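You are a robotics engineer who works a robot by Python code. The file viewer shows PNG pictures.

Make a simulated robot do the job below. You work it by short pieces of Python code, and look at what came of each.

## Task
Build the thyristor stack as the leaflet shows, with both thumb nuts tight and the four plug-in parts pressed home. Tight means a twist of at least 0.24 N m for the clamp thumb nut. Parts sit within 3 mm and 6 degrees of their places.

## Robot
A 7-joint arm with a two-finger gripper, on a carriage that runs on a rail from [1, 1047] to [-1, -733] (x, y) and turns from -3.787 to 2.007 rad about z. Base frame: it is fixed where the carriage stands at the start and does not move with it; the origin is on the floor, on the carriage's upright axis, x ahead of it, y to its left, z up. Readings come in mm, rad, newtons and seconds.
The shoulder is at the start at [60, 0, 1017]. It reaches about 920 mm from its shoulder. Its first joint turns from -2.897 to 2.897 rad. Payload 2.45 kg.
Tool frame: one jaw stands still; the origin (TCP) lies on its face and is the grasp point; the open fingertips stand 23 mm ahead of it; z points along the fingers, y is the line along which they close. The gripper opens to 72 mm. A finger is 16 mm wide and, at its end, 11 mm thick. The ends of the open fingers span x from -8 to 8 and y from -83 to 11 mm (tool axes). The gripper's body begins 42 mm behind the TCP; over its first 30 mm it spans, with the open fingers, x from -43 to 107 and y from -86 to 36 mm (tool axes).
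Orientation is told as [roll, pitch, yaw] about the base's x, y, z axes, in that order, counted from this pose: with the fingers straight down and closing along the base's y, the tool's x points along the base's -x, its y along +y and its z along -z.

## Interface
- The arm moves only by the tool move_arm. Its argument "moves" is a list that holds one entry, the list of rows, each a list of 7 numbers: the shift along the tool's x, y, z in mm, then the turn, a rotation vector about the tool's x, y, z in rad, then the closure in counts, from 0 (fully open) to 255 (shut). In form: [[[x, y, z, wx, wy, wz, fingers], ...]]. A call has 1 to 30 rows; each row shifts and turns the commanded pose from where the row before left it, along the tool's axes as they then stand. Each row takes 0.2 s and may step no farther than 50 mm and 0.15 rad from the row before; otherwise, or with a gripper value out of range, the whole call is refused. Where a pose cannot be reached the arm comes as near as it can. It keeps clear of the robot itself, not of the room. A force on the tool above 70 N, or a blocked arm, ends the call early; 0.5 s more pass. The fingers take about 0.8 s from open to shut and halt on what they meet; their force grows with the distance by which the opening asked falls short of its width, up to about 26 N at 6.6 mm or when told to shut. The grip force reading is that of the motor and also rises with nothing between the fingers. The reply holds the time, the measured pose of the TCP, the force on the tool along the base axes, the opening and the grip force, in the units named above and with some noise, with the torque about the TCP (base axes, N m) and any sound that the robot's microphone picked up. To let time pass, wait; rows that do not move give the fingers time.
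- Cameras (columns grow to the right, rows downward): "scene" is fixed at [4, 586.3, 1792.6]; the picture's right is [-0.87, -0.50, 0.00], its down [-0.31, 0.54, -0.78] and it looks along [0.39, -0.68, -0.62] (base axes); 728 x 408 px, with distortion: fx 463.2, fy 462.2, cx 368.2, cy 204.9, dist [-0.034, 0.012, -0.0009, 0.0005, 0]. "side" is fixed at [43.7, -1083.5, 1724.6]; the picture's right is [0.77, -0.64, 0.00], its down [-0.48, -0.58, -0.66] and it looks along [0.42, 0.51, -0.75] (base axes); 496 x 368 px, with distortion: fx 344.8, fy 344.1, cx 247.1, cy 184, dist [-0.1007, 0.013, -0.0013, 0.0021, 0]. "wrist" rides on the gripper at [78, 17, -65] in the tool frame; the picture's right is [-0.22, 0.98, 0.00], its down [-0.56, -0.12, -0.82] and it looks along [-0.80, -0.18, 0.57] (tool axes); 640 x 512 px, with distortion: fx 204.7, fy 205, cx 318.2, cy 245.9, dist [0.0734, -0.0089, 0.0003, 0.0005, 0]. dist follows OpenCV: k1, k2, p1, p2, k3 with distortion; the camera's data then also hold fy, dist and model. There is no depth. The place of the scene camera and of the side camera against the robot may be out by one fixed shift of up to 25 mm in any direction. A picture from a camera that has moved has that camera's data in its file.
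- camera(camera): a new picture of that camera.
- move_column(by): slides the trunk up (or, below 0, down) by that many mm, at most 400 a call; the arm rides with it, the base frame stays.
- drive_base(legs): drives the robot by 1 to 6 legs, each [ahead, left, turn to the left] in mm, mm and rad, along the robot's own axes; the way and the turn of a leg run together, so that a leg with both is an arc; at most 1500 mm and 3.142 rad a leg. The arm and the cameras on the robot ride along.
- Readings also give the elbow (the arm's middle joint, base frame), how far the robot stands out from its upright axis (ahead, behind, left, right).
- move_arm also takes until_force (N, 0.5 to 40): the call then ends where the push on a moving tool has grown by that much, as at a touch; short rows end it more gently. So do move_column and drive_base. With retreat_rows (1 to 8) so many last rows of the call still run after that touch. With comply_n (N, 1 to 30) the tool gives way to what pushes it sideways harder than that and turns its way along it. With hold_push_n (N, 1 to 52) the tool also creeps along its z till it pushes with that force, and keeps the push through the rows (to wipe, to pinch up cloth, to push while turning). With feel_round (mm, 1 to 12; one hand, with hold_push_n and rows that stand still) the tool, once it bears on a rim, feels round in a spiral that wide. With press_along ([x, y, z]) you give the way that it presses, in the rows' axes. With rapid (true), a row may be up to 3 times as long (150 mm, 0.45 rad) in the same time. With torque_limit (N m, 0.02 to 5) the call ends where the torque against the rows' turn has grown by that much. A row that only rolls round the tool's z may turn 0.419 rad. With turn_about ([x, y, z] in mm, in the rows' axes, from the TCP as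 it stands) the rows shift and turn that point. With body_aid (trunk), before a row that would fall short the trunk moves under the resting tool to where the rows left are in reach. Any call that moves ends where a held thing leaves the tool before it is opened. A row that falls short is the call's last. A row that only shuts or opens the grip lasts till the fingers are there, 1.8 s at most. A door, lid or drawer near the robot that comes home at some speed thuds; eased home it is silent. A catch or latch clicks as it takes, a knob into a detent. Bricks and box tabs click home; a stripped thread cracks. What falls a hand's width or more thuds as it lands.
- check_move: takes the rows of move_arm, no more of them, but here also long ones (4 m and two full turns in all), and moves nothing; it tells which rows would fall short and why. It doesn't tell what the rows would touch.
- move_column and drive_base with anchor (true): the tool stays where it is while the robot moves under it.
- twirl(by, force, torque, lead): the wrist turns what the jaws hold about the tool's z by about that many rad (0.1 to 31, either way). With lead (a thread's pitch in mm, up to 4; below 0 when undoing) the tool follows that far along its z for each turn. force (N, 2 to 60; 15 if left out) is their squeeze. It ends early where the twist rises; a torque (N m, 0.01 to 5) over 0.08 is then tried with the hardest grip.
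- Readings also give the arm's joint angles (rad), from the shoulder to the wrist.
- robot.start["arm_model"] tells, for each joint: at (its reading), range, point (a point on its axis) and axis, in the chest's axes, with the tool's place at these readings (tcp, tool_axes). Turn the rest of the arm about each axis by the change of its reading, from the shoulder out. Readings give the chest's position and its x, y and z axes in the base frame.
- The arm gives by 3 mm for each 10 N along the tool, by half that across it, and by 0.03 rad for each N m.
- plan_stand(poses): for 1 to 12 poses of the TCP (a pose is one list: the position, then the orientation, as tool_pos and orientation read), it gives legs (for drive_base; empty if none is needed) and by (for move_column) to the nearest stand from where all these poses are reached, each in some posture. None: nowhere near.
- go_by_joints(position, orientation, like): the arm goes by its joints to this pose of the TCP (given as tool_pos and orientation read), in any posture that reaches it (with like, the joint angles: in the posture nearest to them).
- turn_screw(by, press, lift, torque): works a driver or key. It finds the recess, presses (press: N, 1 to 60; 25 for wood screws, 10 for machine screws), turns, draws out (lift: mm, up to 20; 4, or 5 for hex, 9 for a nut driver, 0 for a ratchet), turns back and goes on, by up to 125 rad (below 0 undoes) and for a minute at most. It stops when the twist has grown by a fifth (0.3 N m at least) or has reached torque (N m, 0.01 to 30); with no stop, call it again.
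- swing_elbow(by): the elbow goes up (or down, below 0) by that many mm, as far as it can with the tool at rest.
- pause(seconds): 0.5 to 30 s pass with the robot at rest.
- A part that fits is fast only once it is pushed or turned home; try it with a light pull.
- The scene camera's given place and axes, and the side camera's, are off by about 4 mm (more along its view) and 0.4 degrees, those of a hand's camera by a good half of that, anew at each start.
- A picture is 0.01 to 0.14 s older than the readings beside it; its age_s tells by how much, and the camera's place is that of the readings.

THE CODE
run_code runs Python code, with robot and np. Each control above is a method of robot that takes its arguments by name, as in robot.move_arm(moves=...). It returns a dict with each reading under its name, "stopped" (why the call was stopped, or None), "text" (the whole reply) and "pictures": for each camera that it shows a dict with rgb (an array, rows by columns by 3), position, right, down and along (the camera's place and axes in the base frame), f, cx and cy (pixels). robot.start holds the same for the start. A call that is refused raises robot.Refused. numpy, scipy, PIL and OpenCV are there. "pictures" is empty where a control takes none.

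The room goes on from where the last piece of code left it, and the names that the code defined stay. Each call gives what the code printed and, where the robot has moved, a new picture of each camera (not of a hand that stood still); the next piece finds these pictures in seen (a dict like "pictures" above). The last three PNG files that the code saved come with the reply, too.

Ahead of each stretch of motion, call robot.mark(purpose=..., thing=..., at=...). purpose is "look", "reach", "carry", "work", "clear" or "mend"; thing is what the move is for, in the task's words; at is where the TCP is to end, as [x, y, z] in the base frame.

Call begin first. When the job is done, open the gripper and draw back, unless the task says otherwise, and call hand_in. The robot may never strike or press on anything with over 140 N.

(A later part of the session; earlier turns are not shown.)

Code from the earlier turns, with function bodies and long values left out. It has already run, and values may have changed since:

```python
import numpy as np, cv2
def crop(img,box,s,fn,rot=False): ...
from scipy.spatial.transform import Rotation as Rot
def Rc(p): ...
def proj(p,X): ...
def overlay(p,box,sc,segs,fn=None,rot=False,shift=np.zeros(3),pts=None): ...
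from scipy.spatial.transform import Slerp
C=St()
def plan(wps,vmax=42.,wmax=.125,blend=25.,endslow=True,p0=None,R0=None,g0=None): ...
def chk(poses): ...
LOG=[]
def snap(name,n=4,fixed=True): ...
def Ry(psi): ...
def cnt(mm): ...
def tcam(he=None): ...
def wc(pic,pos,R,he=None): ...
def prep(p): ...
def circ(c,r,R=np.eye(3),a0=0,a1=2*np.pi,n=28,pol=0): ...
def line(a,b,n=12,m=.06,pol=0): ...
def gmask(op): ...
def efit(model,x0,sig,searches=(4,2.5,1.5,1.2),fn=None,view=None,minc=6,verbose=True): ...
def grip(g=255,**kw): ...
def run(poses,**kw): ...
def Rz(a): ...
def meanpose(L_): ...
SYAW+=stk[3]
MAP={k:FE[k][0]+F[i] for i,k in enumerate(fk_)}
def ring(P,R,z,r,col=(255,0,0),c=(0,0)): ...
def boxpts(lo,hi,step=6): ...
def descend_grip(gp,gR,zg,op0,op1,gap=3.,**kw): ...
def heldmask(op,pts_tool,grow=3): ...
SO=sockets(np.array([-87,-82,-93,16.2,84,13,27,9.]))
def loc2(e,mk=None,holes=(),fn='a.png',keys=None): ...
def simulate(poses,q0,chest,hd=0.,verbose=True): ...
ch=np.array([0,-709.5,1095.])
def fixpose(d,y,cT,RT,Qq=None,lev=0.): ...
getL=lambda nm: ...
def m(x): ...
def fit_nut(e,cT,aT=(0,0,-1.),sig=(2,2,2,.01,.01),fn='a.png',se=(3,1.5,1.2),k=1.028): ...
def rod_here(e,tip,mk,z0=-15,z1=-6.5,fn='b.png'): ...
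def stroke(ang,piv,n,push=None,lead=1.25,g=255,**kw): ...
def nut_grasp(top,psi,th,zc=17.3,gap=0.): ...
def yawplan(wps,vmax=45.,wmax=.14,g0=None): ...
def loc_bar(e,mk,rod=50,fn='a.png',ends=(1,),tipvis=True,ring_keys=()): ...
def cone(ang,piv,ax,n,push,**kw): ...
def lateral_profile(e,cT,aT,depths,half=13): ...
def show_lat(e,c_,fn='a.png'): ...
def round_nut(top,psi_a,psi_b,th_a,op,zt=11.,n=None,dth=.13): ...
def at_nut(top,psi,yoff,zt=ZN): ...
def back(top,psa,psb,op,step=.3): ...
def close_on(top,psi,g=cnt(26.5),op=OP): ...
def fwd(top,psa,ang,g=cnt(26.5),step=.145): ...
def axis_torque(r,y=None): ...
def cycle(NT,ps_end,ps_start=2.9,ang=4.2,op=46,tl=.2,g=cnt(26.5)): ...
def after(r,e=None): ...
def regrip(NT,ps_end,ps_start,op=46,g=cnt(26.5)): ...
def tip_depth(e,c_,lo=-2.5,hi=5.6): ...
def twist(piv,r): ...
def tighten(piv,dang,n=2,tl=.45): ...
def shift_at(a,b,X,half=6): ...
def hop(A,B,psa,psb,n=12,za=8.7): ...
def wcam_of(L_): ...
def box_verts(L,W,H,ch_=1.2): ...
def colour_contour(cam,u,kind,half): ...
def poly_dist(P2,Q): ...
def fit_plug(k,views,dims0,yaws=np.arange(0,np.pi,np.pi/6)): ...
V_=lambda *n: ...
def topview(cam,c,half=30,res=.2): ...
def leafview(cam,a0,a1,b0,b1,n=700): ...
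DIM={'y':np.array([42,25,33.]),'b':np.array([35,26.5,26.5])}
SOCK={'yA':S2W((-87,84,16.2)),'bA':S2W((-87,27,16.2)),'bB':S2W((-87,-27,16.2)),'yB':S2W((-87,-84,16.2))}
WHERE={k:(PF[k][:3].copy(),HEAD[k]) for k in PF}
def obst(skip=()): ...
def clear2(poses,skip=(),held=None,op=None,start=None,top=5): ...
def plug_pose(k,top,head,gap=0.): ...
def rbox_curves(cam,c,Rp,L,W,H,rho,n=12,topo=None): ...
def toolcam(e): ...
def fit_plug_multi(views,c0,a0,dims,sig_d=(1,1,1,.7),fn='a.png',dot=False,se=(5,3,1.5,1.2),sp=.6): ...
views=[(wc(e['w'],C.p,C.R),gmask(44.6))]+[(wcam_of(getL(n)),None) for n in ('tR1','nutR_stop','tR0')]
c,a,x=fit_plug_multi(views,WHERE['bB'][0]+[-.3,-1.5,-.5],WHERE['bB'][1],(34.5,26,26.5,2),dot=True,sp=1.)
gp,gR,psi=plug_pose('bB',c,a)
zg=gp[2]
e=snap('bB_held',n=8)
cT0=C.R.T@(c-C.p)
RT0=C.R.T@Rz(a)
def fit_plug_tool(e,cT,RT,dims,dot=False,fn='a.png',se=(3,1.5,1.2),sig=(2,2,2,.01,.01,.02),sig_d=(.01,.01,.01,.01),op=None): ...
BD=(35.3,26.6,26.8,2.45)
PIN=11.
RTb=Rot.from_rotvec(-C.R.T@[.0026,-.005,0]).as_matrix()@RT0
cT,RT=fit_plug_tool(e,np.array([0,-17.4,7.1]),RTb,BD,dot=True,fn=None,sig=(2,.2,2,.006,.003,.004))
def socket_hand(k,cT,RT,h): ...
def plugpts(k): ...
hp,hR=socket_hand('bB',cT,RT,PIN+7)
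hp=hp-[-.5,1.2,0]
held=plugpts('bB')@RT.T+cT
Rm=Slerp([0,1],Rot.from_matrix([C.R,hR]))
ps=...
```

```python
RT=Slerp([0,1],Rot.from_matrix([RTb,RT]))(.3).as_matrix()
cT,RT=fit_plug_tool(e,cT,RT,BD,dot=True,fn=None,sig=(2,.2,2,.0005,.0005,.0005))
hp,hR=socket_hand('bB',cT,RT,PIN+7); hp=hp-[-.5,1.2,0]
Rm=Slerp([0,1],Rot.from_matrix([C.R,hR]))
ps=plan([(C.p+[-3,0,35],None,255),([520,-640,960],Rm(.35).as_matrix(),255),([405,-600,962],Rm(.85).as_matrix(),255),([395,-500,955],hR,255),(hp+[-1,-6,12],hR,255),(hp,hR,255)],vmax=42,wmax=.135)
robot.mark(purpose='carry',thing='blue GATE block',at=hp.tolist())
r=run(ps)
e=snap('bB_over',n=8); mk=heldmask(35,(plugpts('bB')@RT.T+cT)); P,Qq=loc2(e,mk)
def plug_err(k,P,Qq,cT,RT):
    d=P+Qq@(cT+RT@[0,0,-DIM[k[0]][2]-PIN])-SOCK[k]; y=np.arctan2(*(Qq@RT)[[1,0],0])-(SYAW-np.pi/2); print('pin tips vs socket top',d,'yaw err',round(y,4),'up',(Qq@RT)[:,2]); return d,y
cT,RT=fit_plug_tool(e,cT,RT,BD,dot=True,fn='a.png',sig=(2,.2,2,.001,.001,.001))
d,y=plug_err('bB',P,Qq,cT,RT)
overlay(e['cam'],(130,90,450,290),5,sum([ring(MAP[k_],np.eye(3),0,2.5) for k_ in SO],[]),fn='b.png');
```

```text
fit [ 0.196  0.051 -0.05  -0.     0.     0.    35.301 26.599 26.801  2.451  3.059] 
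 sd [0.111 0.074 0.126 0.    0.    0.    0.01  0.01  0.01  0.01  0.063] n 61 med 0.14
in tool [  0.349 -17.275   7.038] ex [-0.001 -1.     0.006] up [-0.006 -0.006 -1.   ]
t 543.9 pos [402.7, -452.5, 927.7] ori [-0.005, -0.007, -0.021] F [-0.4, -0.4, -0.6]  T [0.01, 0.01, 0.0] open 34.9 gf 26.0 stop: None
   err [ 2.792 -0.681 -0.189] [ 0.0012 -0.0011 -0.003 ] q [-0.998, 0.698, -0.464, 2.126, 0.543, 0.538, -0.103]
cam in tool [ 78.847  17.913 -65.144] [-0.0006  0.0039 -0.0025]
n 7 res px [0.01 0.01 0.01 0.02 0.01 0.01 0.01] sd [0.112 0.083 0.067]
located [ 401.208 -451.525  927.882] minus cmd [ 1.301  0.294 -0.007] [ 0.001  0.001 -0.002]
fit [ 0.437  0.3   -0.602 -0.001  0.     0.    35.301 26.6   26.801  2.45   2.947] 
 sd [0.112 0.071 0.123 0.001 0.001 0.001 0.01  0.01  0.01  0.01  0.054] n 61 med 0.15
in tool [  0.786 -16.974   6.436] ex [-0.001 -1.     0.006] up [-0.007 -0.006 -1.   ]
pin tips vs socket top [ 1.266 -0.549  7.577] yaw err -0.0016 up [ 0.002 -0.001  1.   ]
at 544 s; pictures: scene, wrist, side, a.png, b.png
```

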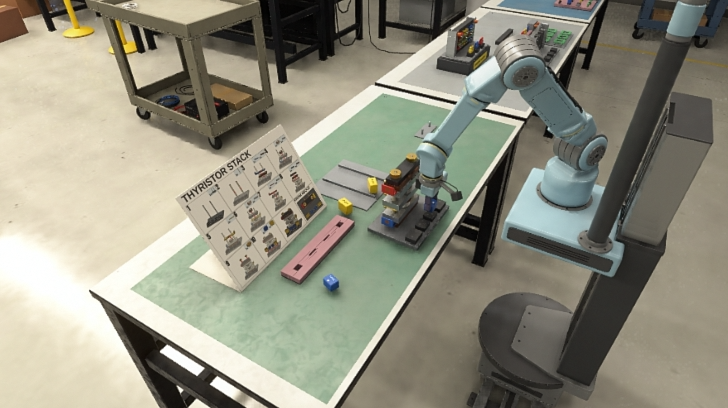

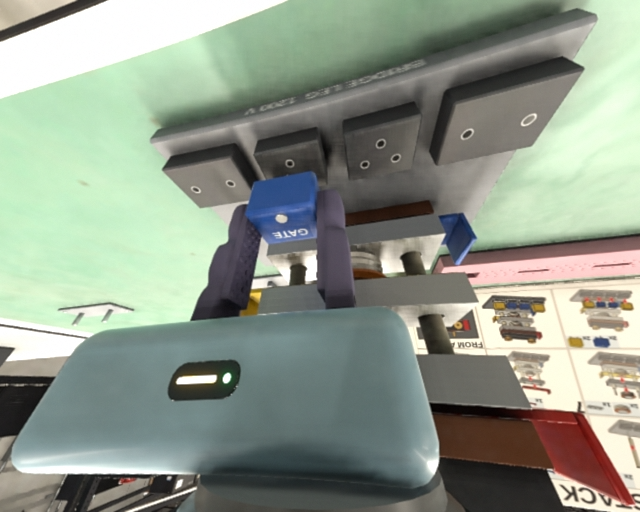

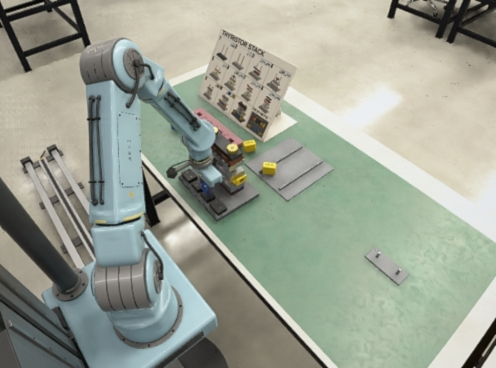

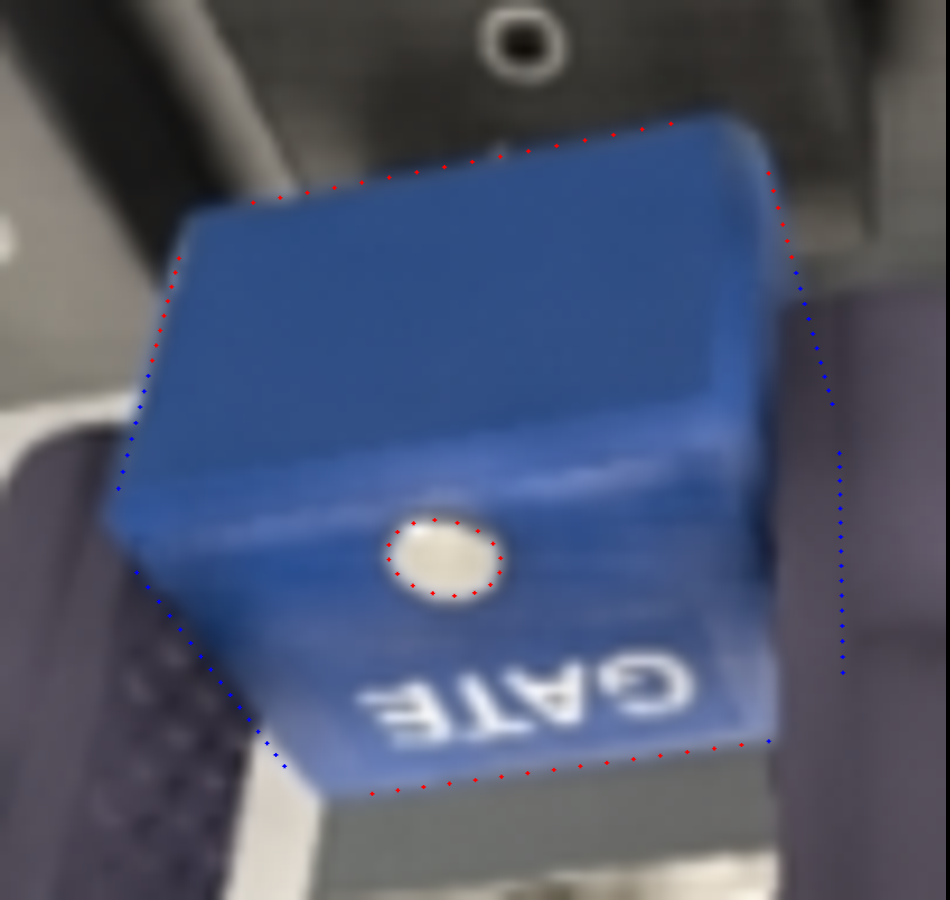

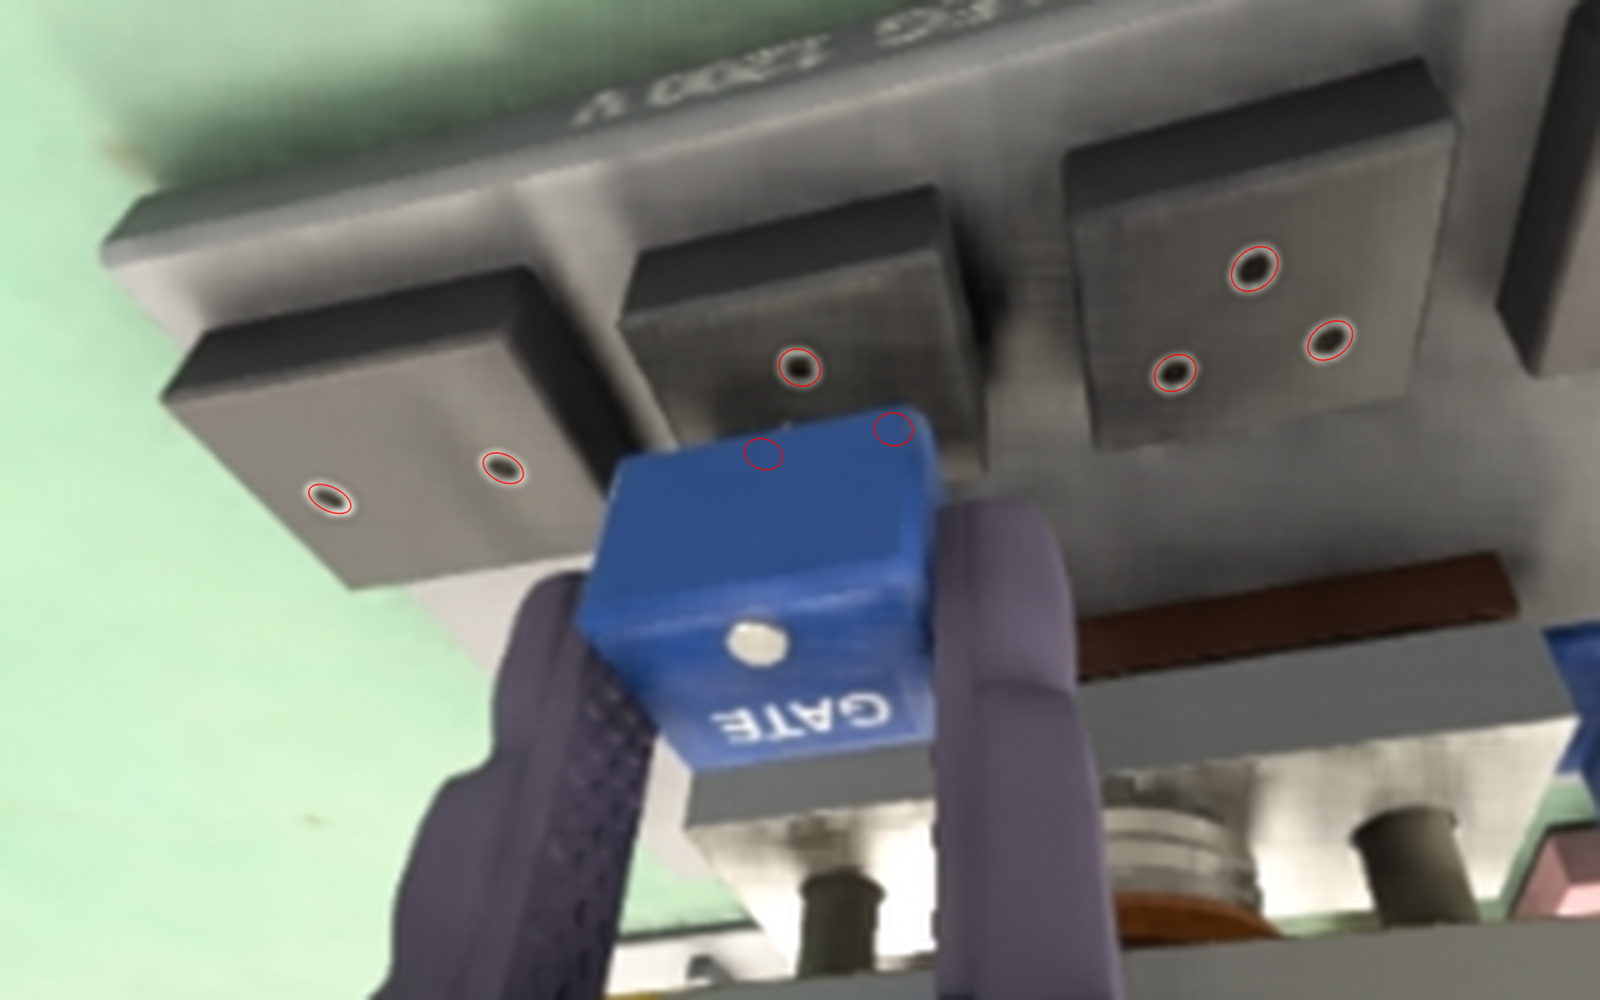

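```python
print([l['name'] for l in LOG[-6:]])
e=LOG[-1]
print(cT,RT,BD)
from PIL import Image
im=e['w']['rgb']; Image.fromarray(im).resize((1280,1024),Image.LANCZOS).save('b.png')
print([k for k in MAP]); print(SO)
```

```text
['tL4', 'nutR_back2', 'nutR_checked', 'pre_bB', 'bB_held', 'bB_over']
[  0.786 -16.974   6.436] [[-0.001 -1.    -0.007]
 [-1.     0.001 -0.006]
 [ 0.006  0.007 -1.   ]] (35.3, 26.6, 26.8, 2.45)
['c2L', 'c2R', 'c1L', 'c1R', 'b1', 'b2', 'bc', 'n1', 'n2', 'm2', 'k1', 'k2', 'r1', 'r2', 'y1', 'y2', 't1', 't2', 's1a', 's1b', 's4a', 's4b', 's2a', 's2b', 's2c', 's3a', 's3b', 's3c']
{'s1a': array([ 400.937, -343.947,  876.357]), 's1b': array([ 400.487, -369.943,  876.357]), 's4a': array([ 398.026, -511.922,  876.357]), 's4b': array([ 397.576, -537.918,  876.357]), 's2a': array([ 404.879, -405.025,  876.357]), 's2b': array([ 404.568, -423.022,  876.357]), 's2c': array([ 393.725, -413.833,  876.357]), 's3a': array([ 403.944, -459.017,  876.357]), 's3b': array([ 403.632, -477.014,  876.357]), 's3c': array([ 392.79 , -467.825,  876.357])}
at 544 s; pictures: b.png
```

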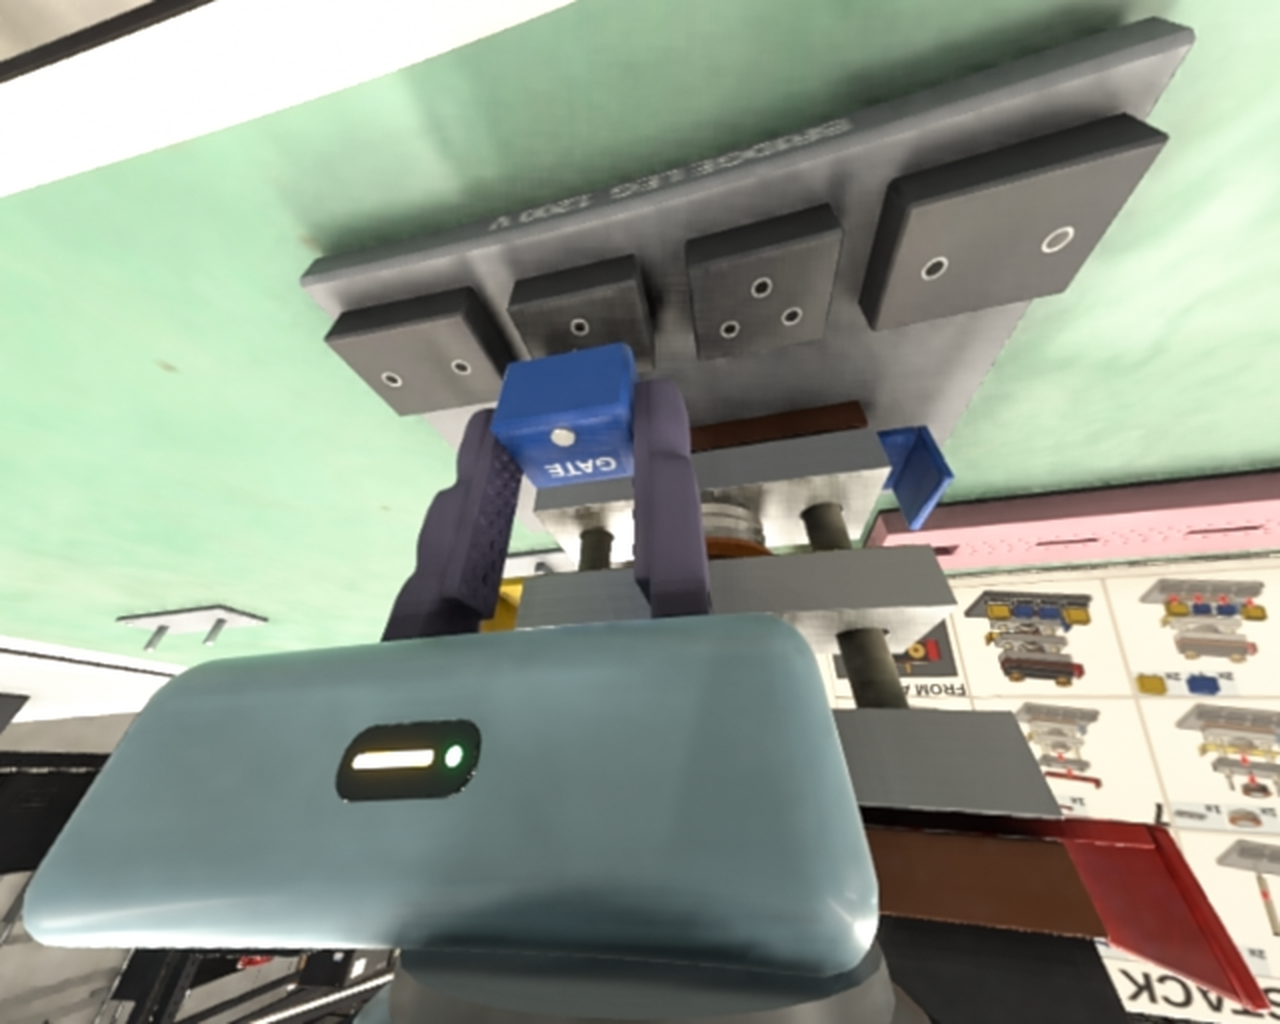

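```python
k='bB'
cT2=np.array([0.0,-17.4,7.2])
e=getL('bB_over'); d,y=plug_err(k,e['P'],e['Q'],cT2,RT)
p1=C.p+[-d[0],-d[1],0]; zt=C.p[2]-d[2]
print('touch z',zt)
robot.mark(purpose='carry',thing='blue gate block',at=[p1[0],p1[1],zt-PIN])
r=run([(np.r_[p1[:2],zt+3.5],C.R,255)])
r=run([(np.r_[p1[:2],z],C.R,255) for z in np.arange(zt+1.5,zt-5,-1.5)],until_force=4)
e=snap('bB_in',fixed=False); mk=heldmask(e['r']['opening'],plugpts(k)@RT.T+cT2); P,Q=loc2(e,mk)
cTn,RTn=fit_plug_tool(e,cT,RT,BD,dot=True); plug_err(k,P,Q,cTn+cT2-cT,RTn)
```

```text
pin tips vs socket top [ 2.047 -0.994  6.819] yaw err -0.0016 up [ 0.002 -0.001  1.   ]
touch z 921.0698367047386
t 544.4 pos [399.6, -450.4, 923.4] ori [-0.005, -0.007, -0.021] F [0.4, 0.3, 1.0]  T [0.02, -0.02, -0.04] open 34.9 gf 25.8 stop: None
   err [ 1.74   0.424 -1.17 ] [ 0.0012 -0.0011 -0.003 ] q [-1.021, 0.707, -0.483, 2.131, 0.579, 0.539, -0.134]
t 545.7 pos [398.7, -451.4, 916.8] ori [-0.006, -0.005, -0.021] F [-0.1, 0.7, 3.7]  T [-0.07, -0.02, 0.01] open 34.9 gf 26.1 stop: None
   err [ 0.84  -0.576  0.23 ] [ 0.0003  0.0009 -0.003 ] q [-1.007, 0.721, -0.466, 2.131, 0.597, 0.52, -0.14]
cam in tool [ 77.777  17.972 -65.399] [-0.0005  0.0021 -0.0025]
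n 7 res px [0.02 0.02 0.03 0.04 0.16 0.02 0.02] sd [0.093 0.073 0.061]
located [ 398.808 -450.475  917.459] minus cmd [0.947 0.349 0.889] [-0.001  0.002 -0.001]
fit [ 0.393  0.217 -0.545 -0.01  -0.007 -0.011 35.302 26.599 26.798  2.451  2.966] 
 sd [0.132 0.085 0.13  0.003 0.003 0.005 0.01  0.01  0.01  0.01  0.049] n 61 med 0.16
in tool [  1.179 -16.757   5.891] ex [ 0.01  -1.    -0.001] up [-0.016  0.001 -1.   ]
pin tips vs socket top [-1.155 -0.064 -3.027] yaw err -0.0122 up [0.013 0.008 1.   ]
at 546 s; pictures: scene, wrist, side, a.png
```

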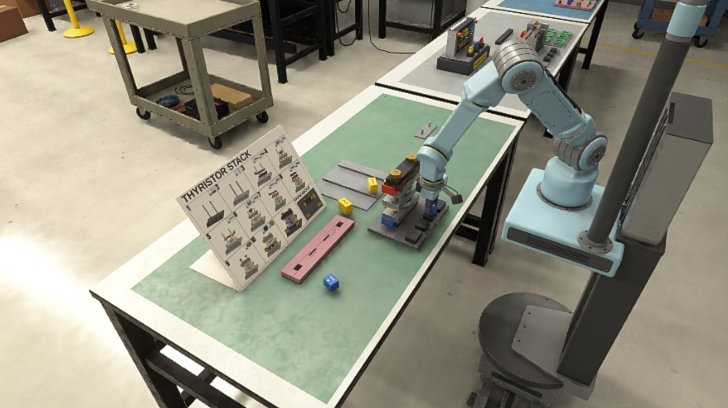

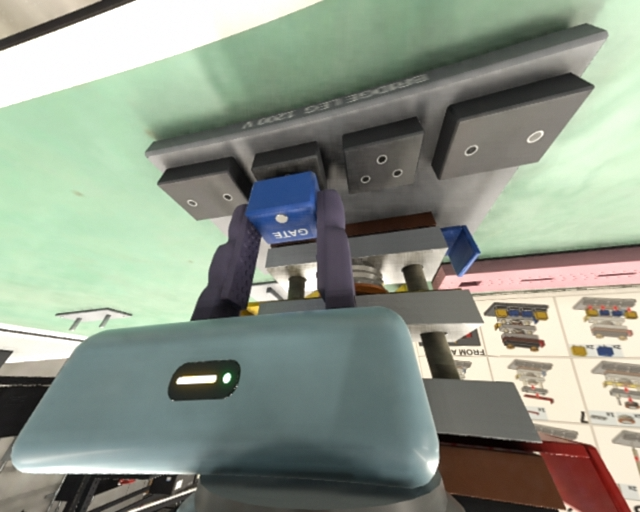

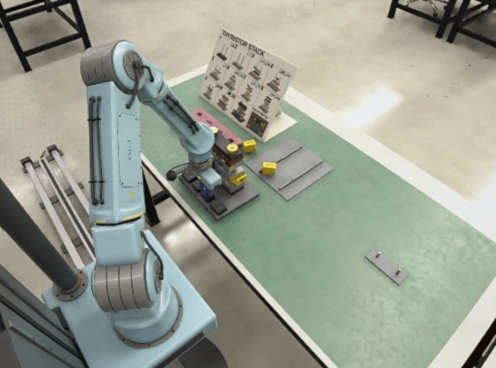

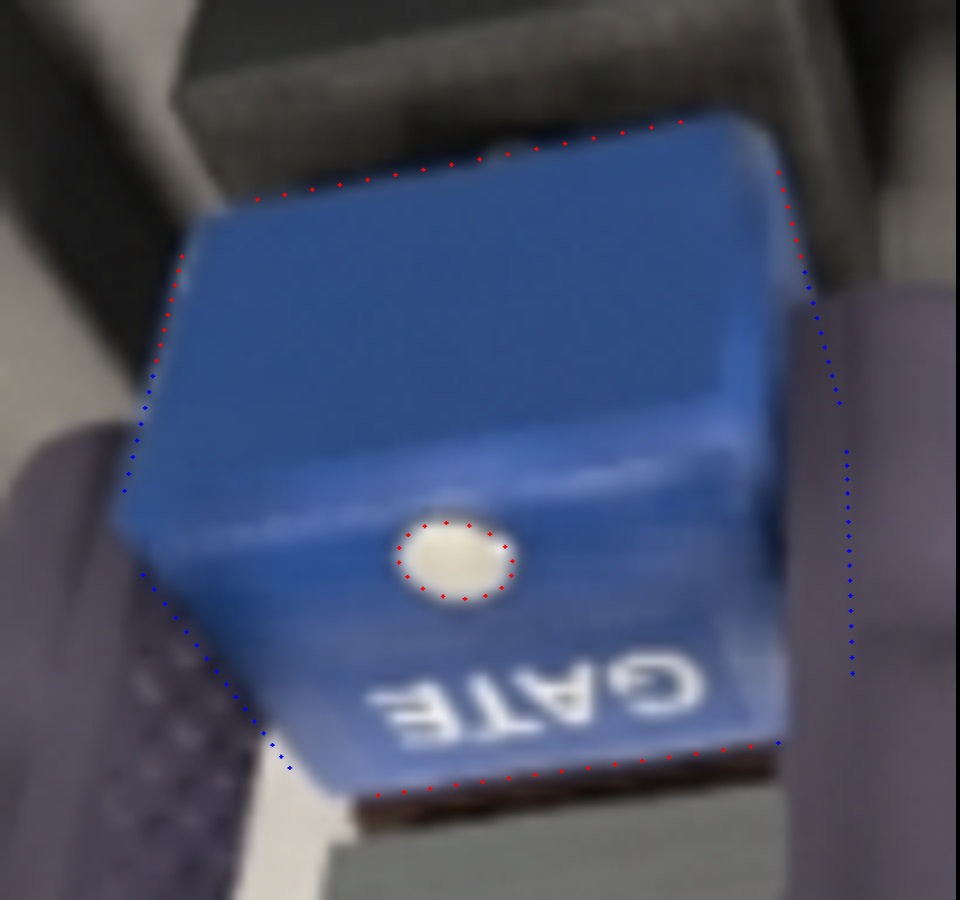

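```python
robot.mark(purpose='work',thing='blue gate block',at=[C.p[0]+.4,C.p[1],908])
p1=C.p+[.4,0,0]
r=run([(np.r_[p1[:2],z],C.R,255) for z in np.arange(C.p[2]-1.5,C.p[2]-13,-1.5)],until_force=14)
print(r['text'])
e=snap('bB_in2',fixed=False); mk=heldmask(e['r']['opening'],plugpts(k)@RT.T+cT2); P,Q=loc2(e,mk)
cTn,RTn=fit_plug_tool(e,cTn,RTn,BD,dot=True); plug_err(k,P,Q,cTn+cT2-cT,RTn)
```

```text
t 547.5 pos [399.5, -450.2, 909.0] ori [-0.008, -0.007, -0.023] F [-2.2, -1.6, 15.2]  T [-0.16, 0.18, 0.02] open 34.9 gf 25.8 stop: None
   >> ['heard: snap']
   err [1.24  0.624 4.43 ] [-0.0018 -0.001  -0.0051] q [-0.997, 0.738, -0.45, 2.129, 0.616, 0.499, -0.143]
time: 547.5
tool_pos: [399.5, -450.2, 909.0]
orientation: [-0.008, -0.007, -0.023]
contact_force: [-2.2, -1.6, 15.2]
torque: [-0.16, 0.18, 0.02]
opening: 34.9
grasp_force: 25.8
joint angles: [-0.997, 0.738, -0.45, 2.129, 0.616, 0.499, -0.143]
elbow: [232.8, -467.3, 1369.6]
trunk travel left (down, up): [-579.0, 11.0]
robot x, y, heading: [0.5, -708.1, 0.0]
stands out: [450.0, 228.0, 1966.0, 235.0]
chest position: [0.0, -708.9, 1096.4]
chest axes: [[1.0, 0.0042, 0.0006], [-0.0042, 1.0, 0.0004], [-0.0006, -0.0004, 1.0]]
heard: snap
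cam in tool [ 77.36   16.885 -66.28 ] [-0.0005  0.0006 -0.0027]
n 5 res px [0.01 0.02 0.   0.   0.  ] sd [0.093 0.078 0.08 ]
located [ 398.771 -450.381  909.737] minus cmd [0.511 0.444 5.167] [-0.002 -0.001 -0.003]
fit [-0.266 -0.187  0.223  0.    -0.004 -0.005 35.302 26.599 26.798  2.451  2.989] 
 sd [0.137 0.088 0.135 0.003 0.004 0.005 0.01  0.01  0.01  0.01  0.049] n 61 med 0.18
in tool [  0.913 -16.944   6.114] ex [ 0.016 -1.    -0.006] up [-0.016  0.005 -1.   ]
pin tips vs socket top [ -0.834  -0.385 -10.946] yaw err -0.0196 up [0.01  0.014 1.   ]
at 548 s; pictures: scene, wrist, side, a.png
```

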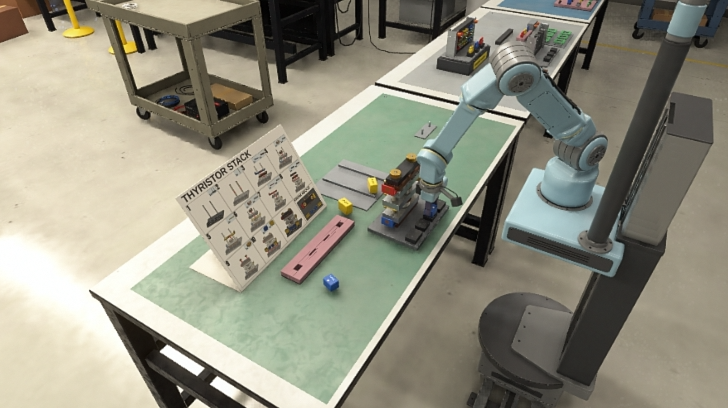

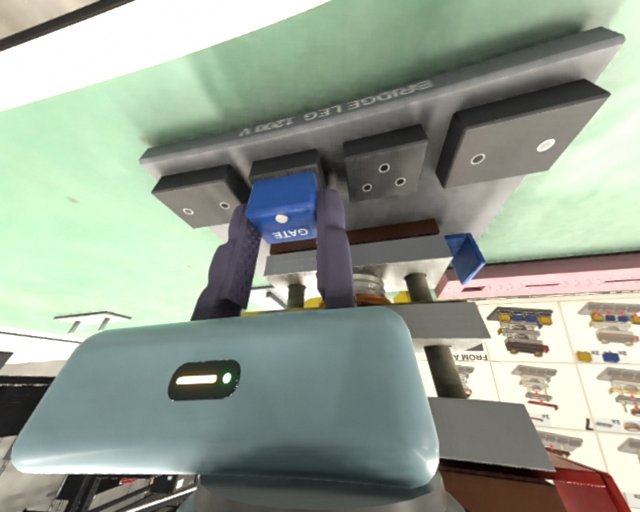

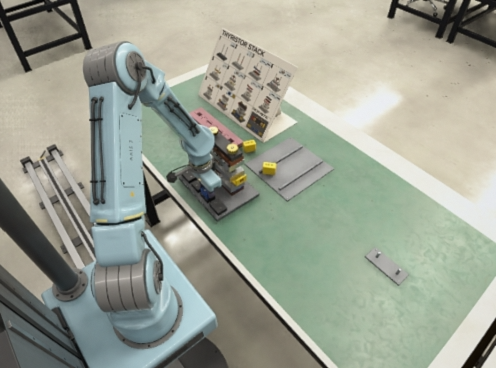

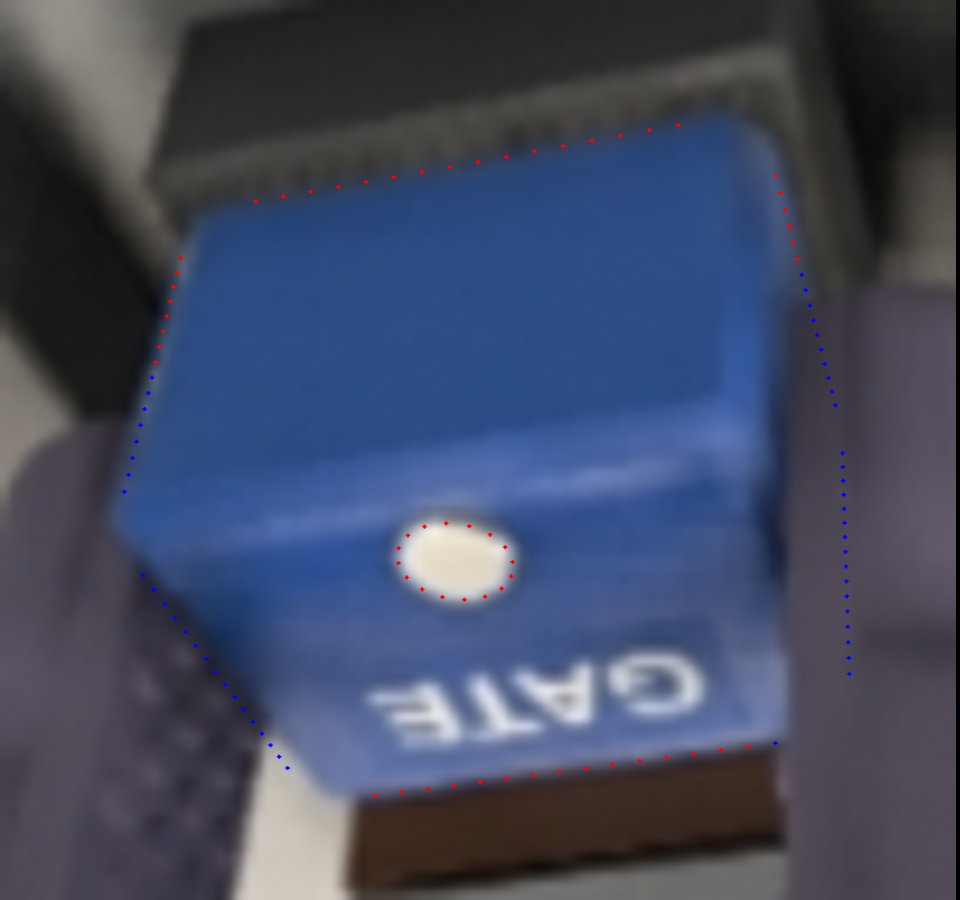

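```python
robot.mark(purpose='work',thing='blue gate block',at=[C.p[0],C.p[1],910.8])
p1=C.p.copy()
r=run([(np.r_[p1[:2],z],C.R,255) for z in (907.5,909.8,910.9,910.9,910.9,910.9)])
e=snap('bB_pull',fixed=False); mk=heldmask(e['r']['opening'],plugpts(k)@RT.T+cT2); P,Q=loc2(e,mk)
cTn,RTn=fit_plug_tool(e,cTn,RTn,BD,dot=True); plug_err(k,P,Q,cTn+cT2-cT,RTn)
```

```text
t 548.8 pos [399.5, -450.2, 909.0] ori [-0.007, -0.007, -0.023] F [-2.7, -2.4, -3.1] [-1.97, -2.26, -3.17] T [-0.06, 0.04, -0.01] open 34.9 gf 25.8 stop: None
   err [ 1.24   0.624 -1.9  ] [-0.0008 -0.0011 -0.005 ] q [-0.995, 0.735, -0.449, 2.133, 0.616, 0.496, -0.143]
cam in tool [ 77.358  16.851 -66.263] [-0.0007  0.0008 -0.0034]
n 5 res px [0.02 0.03 0.01 0.01 0.01] sd [0.093 0.078 0.081]
located [ 398.748 -450.416  909.801] minus cmd [ 0.487  0.409 -1.099] [-0.002 -0.    -0.002]
fit [ 0.027  0.046 -0.009  0.001 -0.003 -0.002 35.302 26.599 26.798  2.451  2.995] 
 sd [0.137 0.088 0.135 0.003 0.004 0.005 0.01  0.01  0.01  0.01  0.049] n 61 med 0.15
in tool [  0.94  -16.898   6.105] ex [ 0.018 -1.    -0.008] up [-0.015  0.008 -1.   ]
pin tips vs socket top [ -0.852  -0.444 -10.885] yaw err -0.0211 up [0.009 0.016 1.   ]
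at 549 s; pictures: scene, wrist, side, a.png
```

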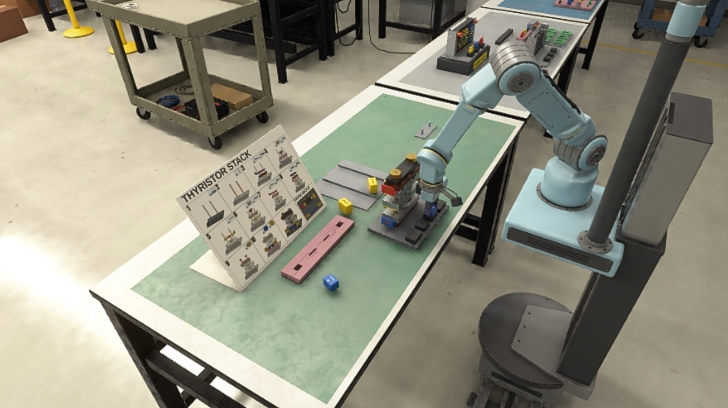

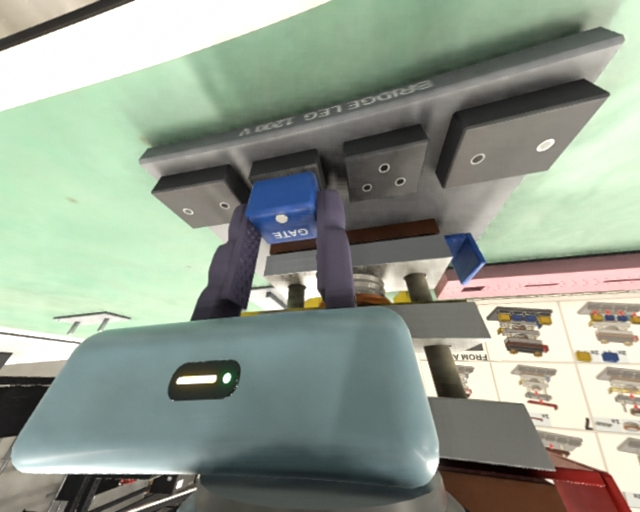

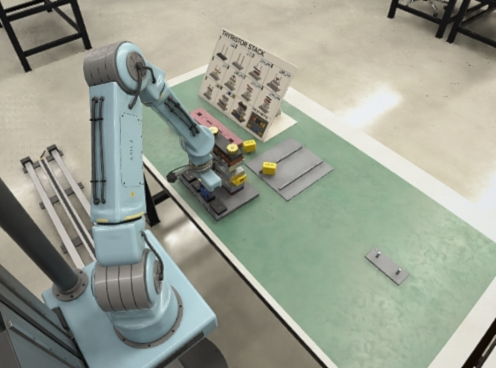

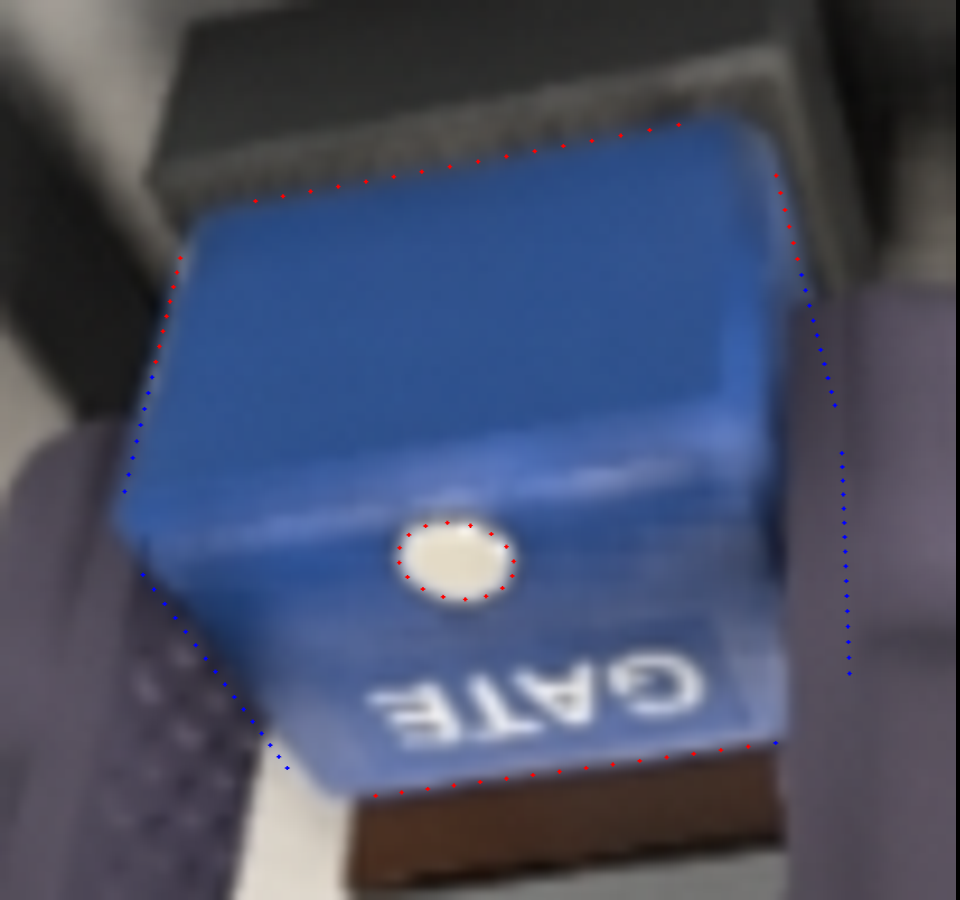

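```python
WHERE['bB']=(SOCK['bB']+[0,0,27.],SYAW-np.pi/2)
DIM['y']=np.array([42.5,25.7,33.])
k='yB'; top,head=WHERE[k]
for zp in (7,11,13):
    ZP=zp
    gp,gR,psi=plug_pose(k,top,head,gap=2.)
    print(zp,gp,psi); clear2([(gp,gR,cnt(48))],skip=(k,),start=(gp+[0,0,45],gR,cnt(48)))
ZP=11
gp,gR,psi=plug_pose(k,top,head,gap=2.)
pre=gp+[0,0,36]
p0=np.array([C.p[0]+.5,C.p[1]+2,909.3]); g1=cnt(39.5)
wps=[(p0+[-2,0,32],C.R,g1),([402,-520,958],C.R,cnt(44)),([425,-610,962],Ry(.1),cnt(48)),([540,-635,958],Ry(.45),cnt(50)),([622,-560,945],Ry(psi),cnt(50)),([gp[0]+4,gp[1]-6,pre[2]+8],gR,cnt(50)),(pre,gR,cnt(50))]
ps=plan(wps,p0=p0,R0=C.R,g0=g1,blend=18); print(len(ps)); clear2(ps,start=(p0,C.R,g1),top=8)
ch=np.array(C.last['chest position']); simulate(ps,C.last['joint angles'],ch);
```

```text
7 [ 612.728 -489.069  897.183] 0.7152801897160281
clear: [(('cam', 'tabR'), 4.8), (('cam', 'stack'), 10.3), (('cam', 'ins'), 12.5), (('cam', 'bar'), 15.3), (('strut', 'stack'), 19.3)]
11 [ 612.728 -489.069  901.183] 0.7152801897160281
clear: [(('cam', 'tabR'), 8.5), (('cam', 'stack'), 10.3), (('cam', 'ins'), 12.5), (('cam', 'bar'), 15.3), (('strut', 'stack'), 19.3)]
13 [ 612.728 -489.069  903.183] 0.7152801897160281
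clear: [(('cam', 'stack'), 10.3), (('cam', 'tabR'), 10.4), (('cam', 'ins'), 12.5), (('cam', 'bar'), 15.3), (('strut', 'stack'), 19.3)]
14
clear: [(('fixed', 'bB'), 0.5), (('moving', 'bB'), 3.3), (('cam', 'stack'), 10.3), (('box', 'ins'), 11.6), (('cam', 'ins'), 12.5), (('box', 'stack'), 12.8), (('cam', 'bar'), 15.3), (('box', 'bar'), 16.1)]
q end [-0.573  0.915 -0.329  1.467  0.104  0.956 -0.851] min [-1.038  0.549 -0.524  1.467  0.096  0.503 -0.951] max [-0.44   0.915 -0.326  2.277  0.558  0.968 -0.12 ] err 0.0 arm-rod 57.1 end 84.8
at 549 s; pictures: none, as the robot has not moved
```

```python
ZP=10
gp,gR,psi=plug_pose(k,top,head,gap=2.)
pre=gp+[0,0,36]
p0=np.array([C.p[0]+.5,C.p[1]+3,909.3]); g1=cnt(42)
robot.mark(purpose='clear',thing='blue gate block',at=list(p0+[-2,0,32]))
r=run([(np.r_[C.p[:2]+[.5,.4],909.3],C.R,g1),(p0,C.R,g1)])
wps=[(p0+[-2,0,32],C.R,g1),([400,-520,958],C.R,cnt(44)),([423,-612,962],Ry(.1),cnt(48)),([540,-638,958],Ry(.45),cnt(50)),([626,-560,945],Ry(psi),cnt(50)),([gp[0]+5,gp[1]-6,pre[2]+8],gR,cnt(50)),(pre,gR,cnt(50))]
ps=plan(wps,blend=18); clear2(ps,top=8)
if r['opening']>39:
    robot.mark(purpose='reach',thing='yellow capacitor',at=list(gp))
    r=run(ps); e=snap('pre_yB')
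```

```text
t 549.7 pos [400.0, -445.5, 909.7] ori [-0.007, -0.007, -0.023] F [0.0, 0.1, -0.4]  T [0.0, 0.02, -0.01] open 41.9 gf 0.1 stop: None
   err [1.24  2.324 0.4  ] [-0.0008 -0.0011 -0.005 ] q [-1.002, 0.74, -0.452, 2.121, 0.613, 0.504, -0.134]
clear: [(('fixed', 'bB'), 1.5), (('moving', 'bB'), 4.8), (('cam', 'stack'), 10.3), (('cam', 'ins'), 12.5), (('box', 'ins'), 13.3), (('box', 'stack'), 14.1), (('cam', 'bar'), 15.3), (('fixed', 'sockets'), 16.8)]
t 552.9 pos [613.6, -488.1, 936.5] ori [-0.002, -0.002, 0.712] F [-0.5, 0.5, -0.1]  T [0.01, 0.03, -0.03] open 50.3 gf 0.1 stop: None
   err [0.872 0.969 0.317] [-0.0002 -0.0028 -0.0033] q [-0.564, 0.92, -0.325, 1.463, 0.101, 0.951, -0.845]
cam in tool [ 76.904  15.76  -64.786] [-0.0007  0.0032  0.0006]
at 553 s; pictures: scene, wrist, side
```

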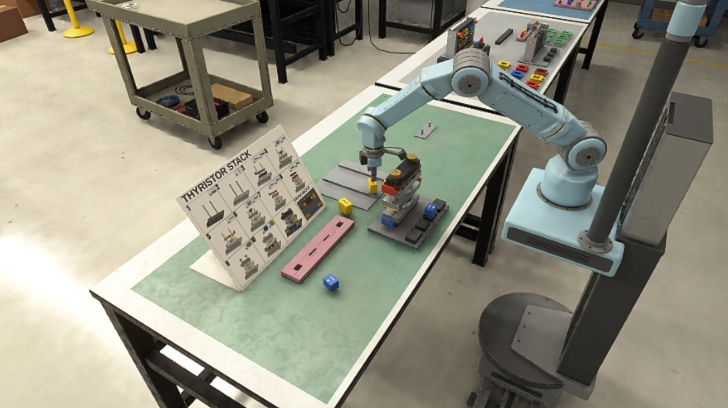

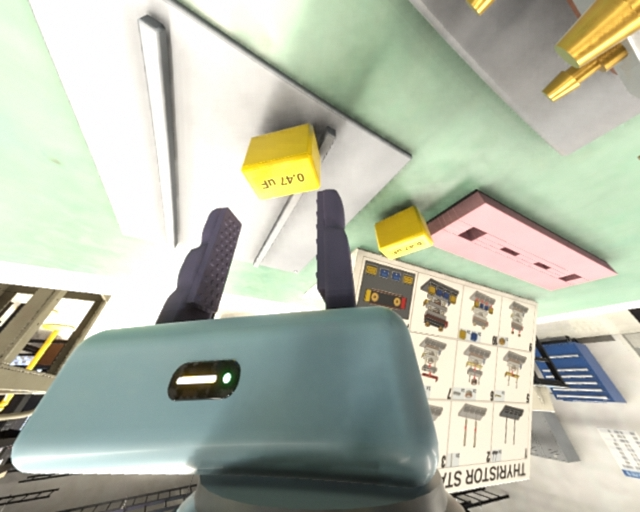

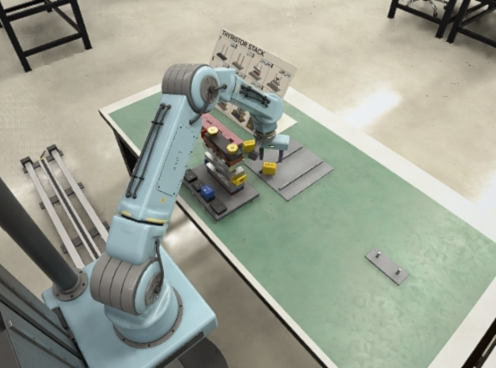

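```python
e=getL('pre_yB'); p_,R_=meanpose(e); cam=wc(e['w'],p_,R_); e['cam']=cam
crop(e['w']['rgb'],(220,100,360,230),7,'b.png',rot=True)
views=[(cam,gmask(e['r']['opening']))]
cands=[]
for l in LOG:
    if l is e: continue
    try:
        cm=l.get('cam') or wc(l['w'],*meanpose(l))
    except Exception as ex: continue
    cc=(top-cm['position'])@Rc(cm).T
    if cc[2]>0 and np.hypot(cc[0],cc[1])<1.3*cc[2]:
        uv=proj(cm,top[None])[0]
        if 20<uv[0]<620 and 20<uv[1]<490 and gmask(l['r']['opening'])[int(uv[1]),int(uv[0])]: cands.append((np.linalg.norm(cc),l['name'],uv.round(),cm['position'].round()))
for c in sorted(cands,key=lambda c:c[0])[:20]: print(c)
c,a,x=fit_plug_multi(views,top,head,(42.5,25.7,33,2.45),sig_d=(.5,.5,.5,.5)); print(c,a)
```

```text
(np.float64(198.62476751767196), 'bB_held', array([291., 305.]), array([ 600., -693.,  953.]))
(np.float64(216.04746794714944), 'pre_bB', array([291., 264.]), array([ 598., -692.,  997.]))
(np.float64(273.3289176413365), 'nut_f', array([457.,  91.]), array([ 511., -412., 1118.]))
(np.float64(275.7115559964991), 'nut_f', array([456.,  92.]), array([ 509., -412., 1120.]))
(np.float64(275.8014449595797), 'nut_f', array([453.,  94.]), array([ 511., -411., 1121.]))
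(np.float64(277.08773482037066), 'nut_f', array([455.,  92.]), array([ 510., -411., 1122.]))
(np.float64(277.44299555924624), 'nutR_stop', array([445., 107.]), array([ 502., -412., 1119.]))
(np.float64(278.3768678043452), 'nut_f', array([447., 107.]), array([ 501., -412., 1119.]))
(np.float64(284.2817645793199), 'nut1_t1', array([117.,  51.]), array([ 472., -569., 1120.]))
(np.float64(284.556364442354), 'nut1_open', array([113.,  47.]), array([ 471., -568., 1120.]))
(np.float64(291.88861819254316), 'nutR_back2', array([127.,  81.]), array([ 460., -577., 1119.]))
(np.float64(299.282404902144), 'nut2_t1', array([518.,  73.]), array([ 569., -331., 1125.]))
(np.float64(305.32002814711143), 'tR2', array([201., 162.]), array([ 428., -555., 1116.]))
(np.float64(306.4841506294682), 'over_clamp2', array([112.,  40.]), array([ 448., -519., 1138.]))
(np.float64(306.54362633584896), 'nutR_checked', array([197., 160.]), array([ 430., -559., 1118.]))
(np.float64(308.94714959472714), 'nut1_touch', array([167., 109.]), array([ 451., -573., 1135.]))
(np.float64(309.08935573081106), 'overblue', array([120.,  45.]), array([ 448., -525., 1141.]))
(np.float64(316.5226573806612), 'overcool2', array([109.,  44.]), array([ 440., -523., 1144.]))
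(np.float64(316.53781568218716), 'overcool1', array([113.,  44.]), array([ 441., -524., 1145.]))
(np.float64(316.98832201560936), 'c3_over', array([111.,  44.]), array([ 440., -524., 1145.]))
fit [-3.959 -1.367  5.913  0.014 42.312 24.465 35.424  2.439  8.     3.   ] 
 sd [0.7   0.182 0.985 0.004 0.324 0.283 0.315 0.442 1.    0.3  ] n 72 med 0.16
[ 624.017 -507.988  896.097] -0.8416466356069711
at 553 s; pictures: b.png, a.png
```

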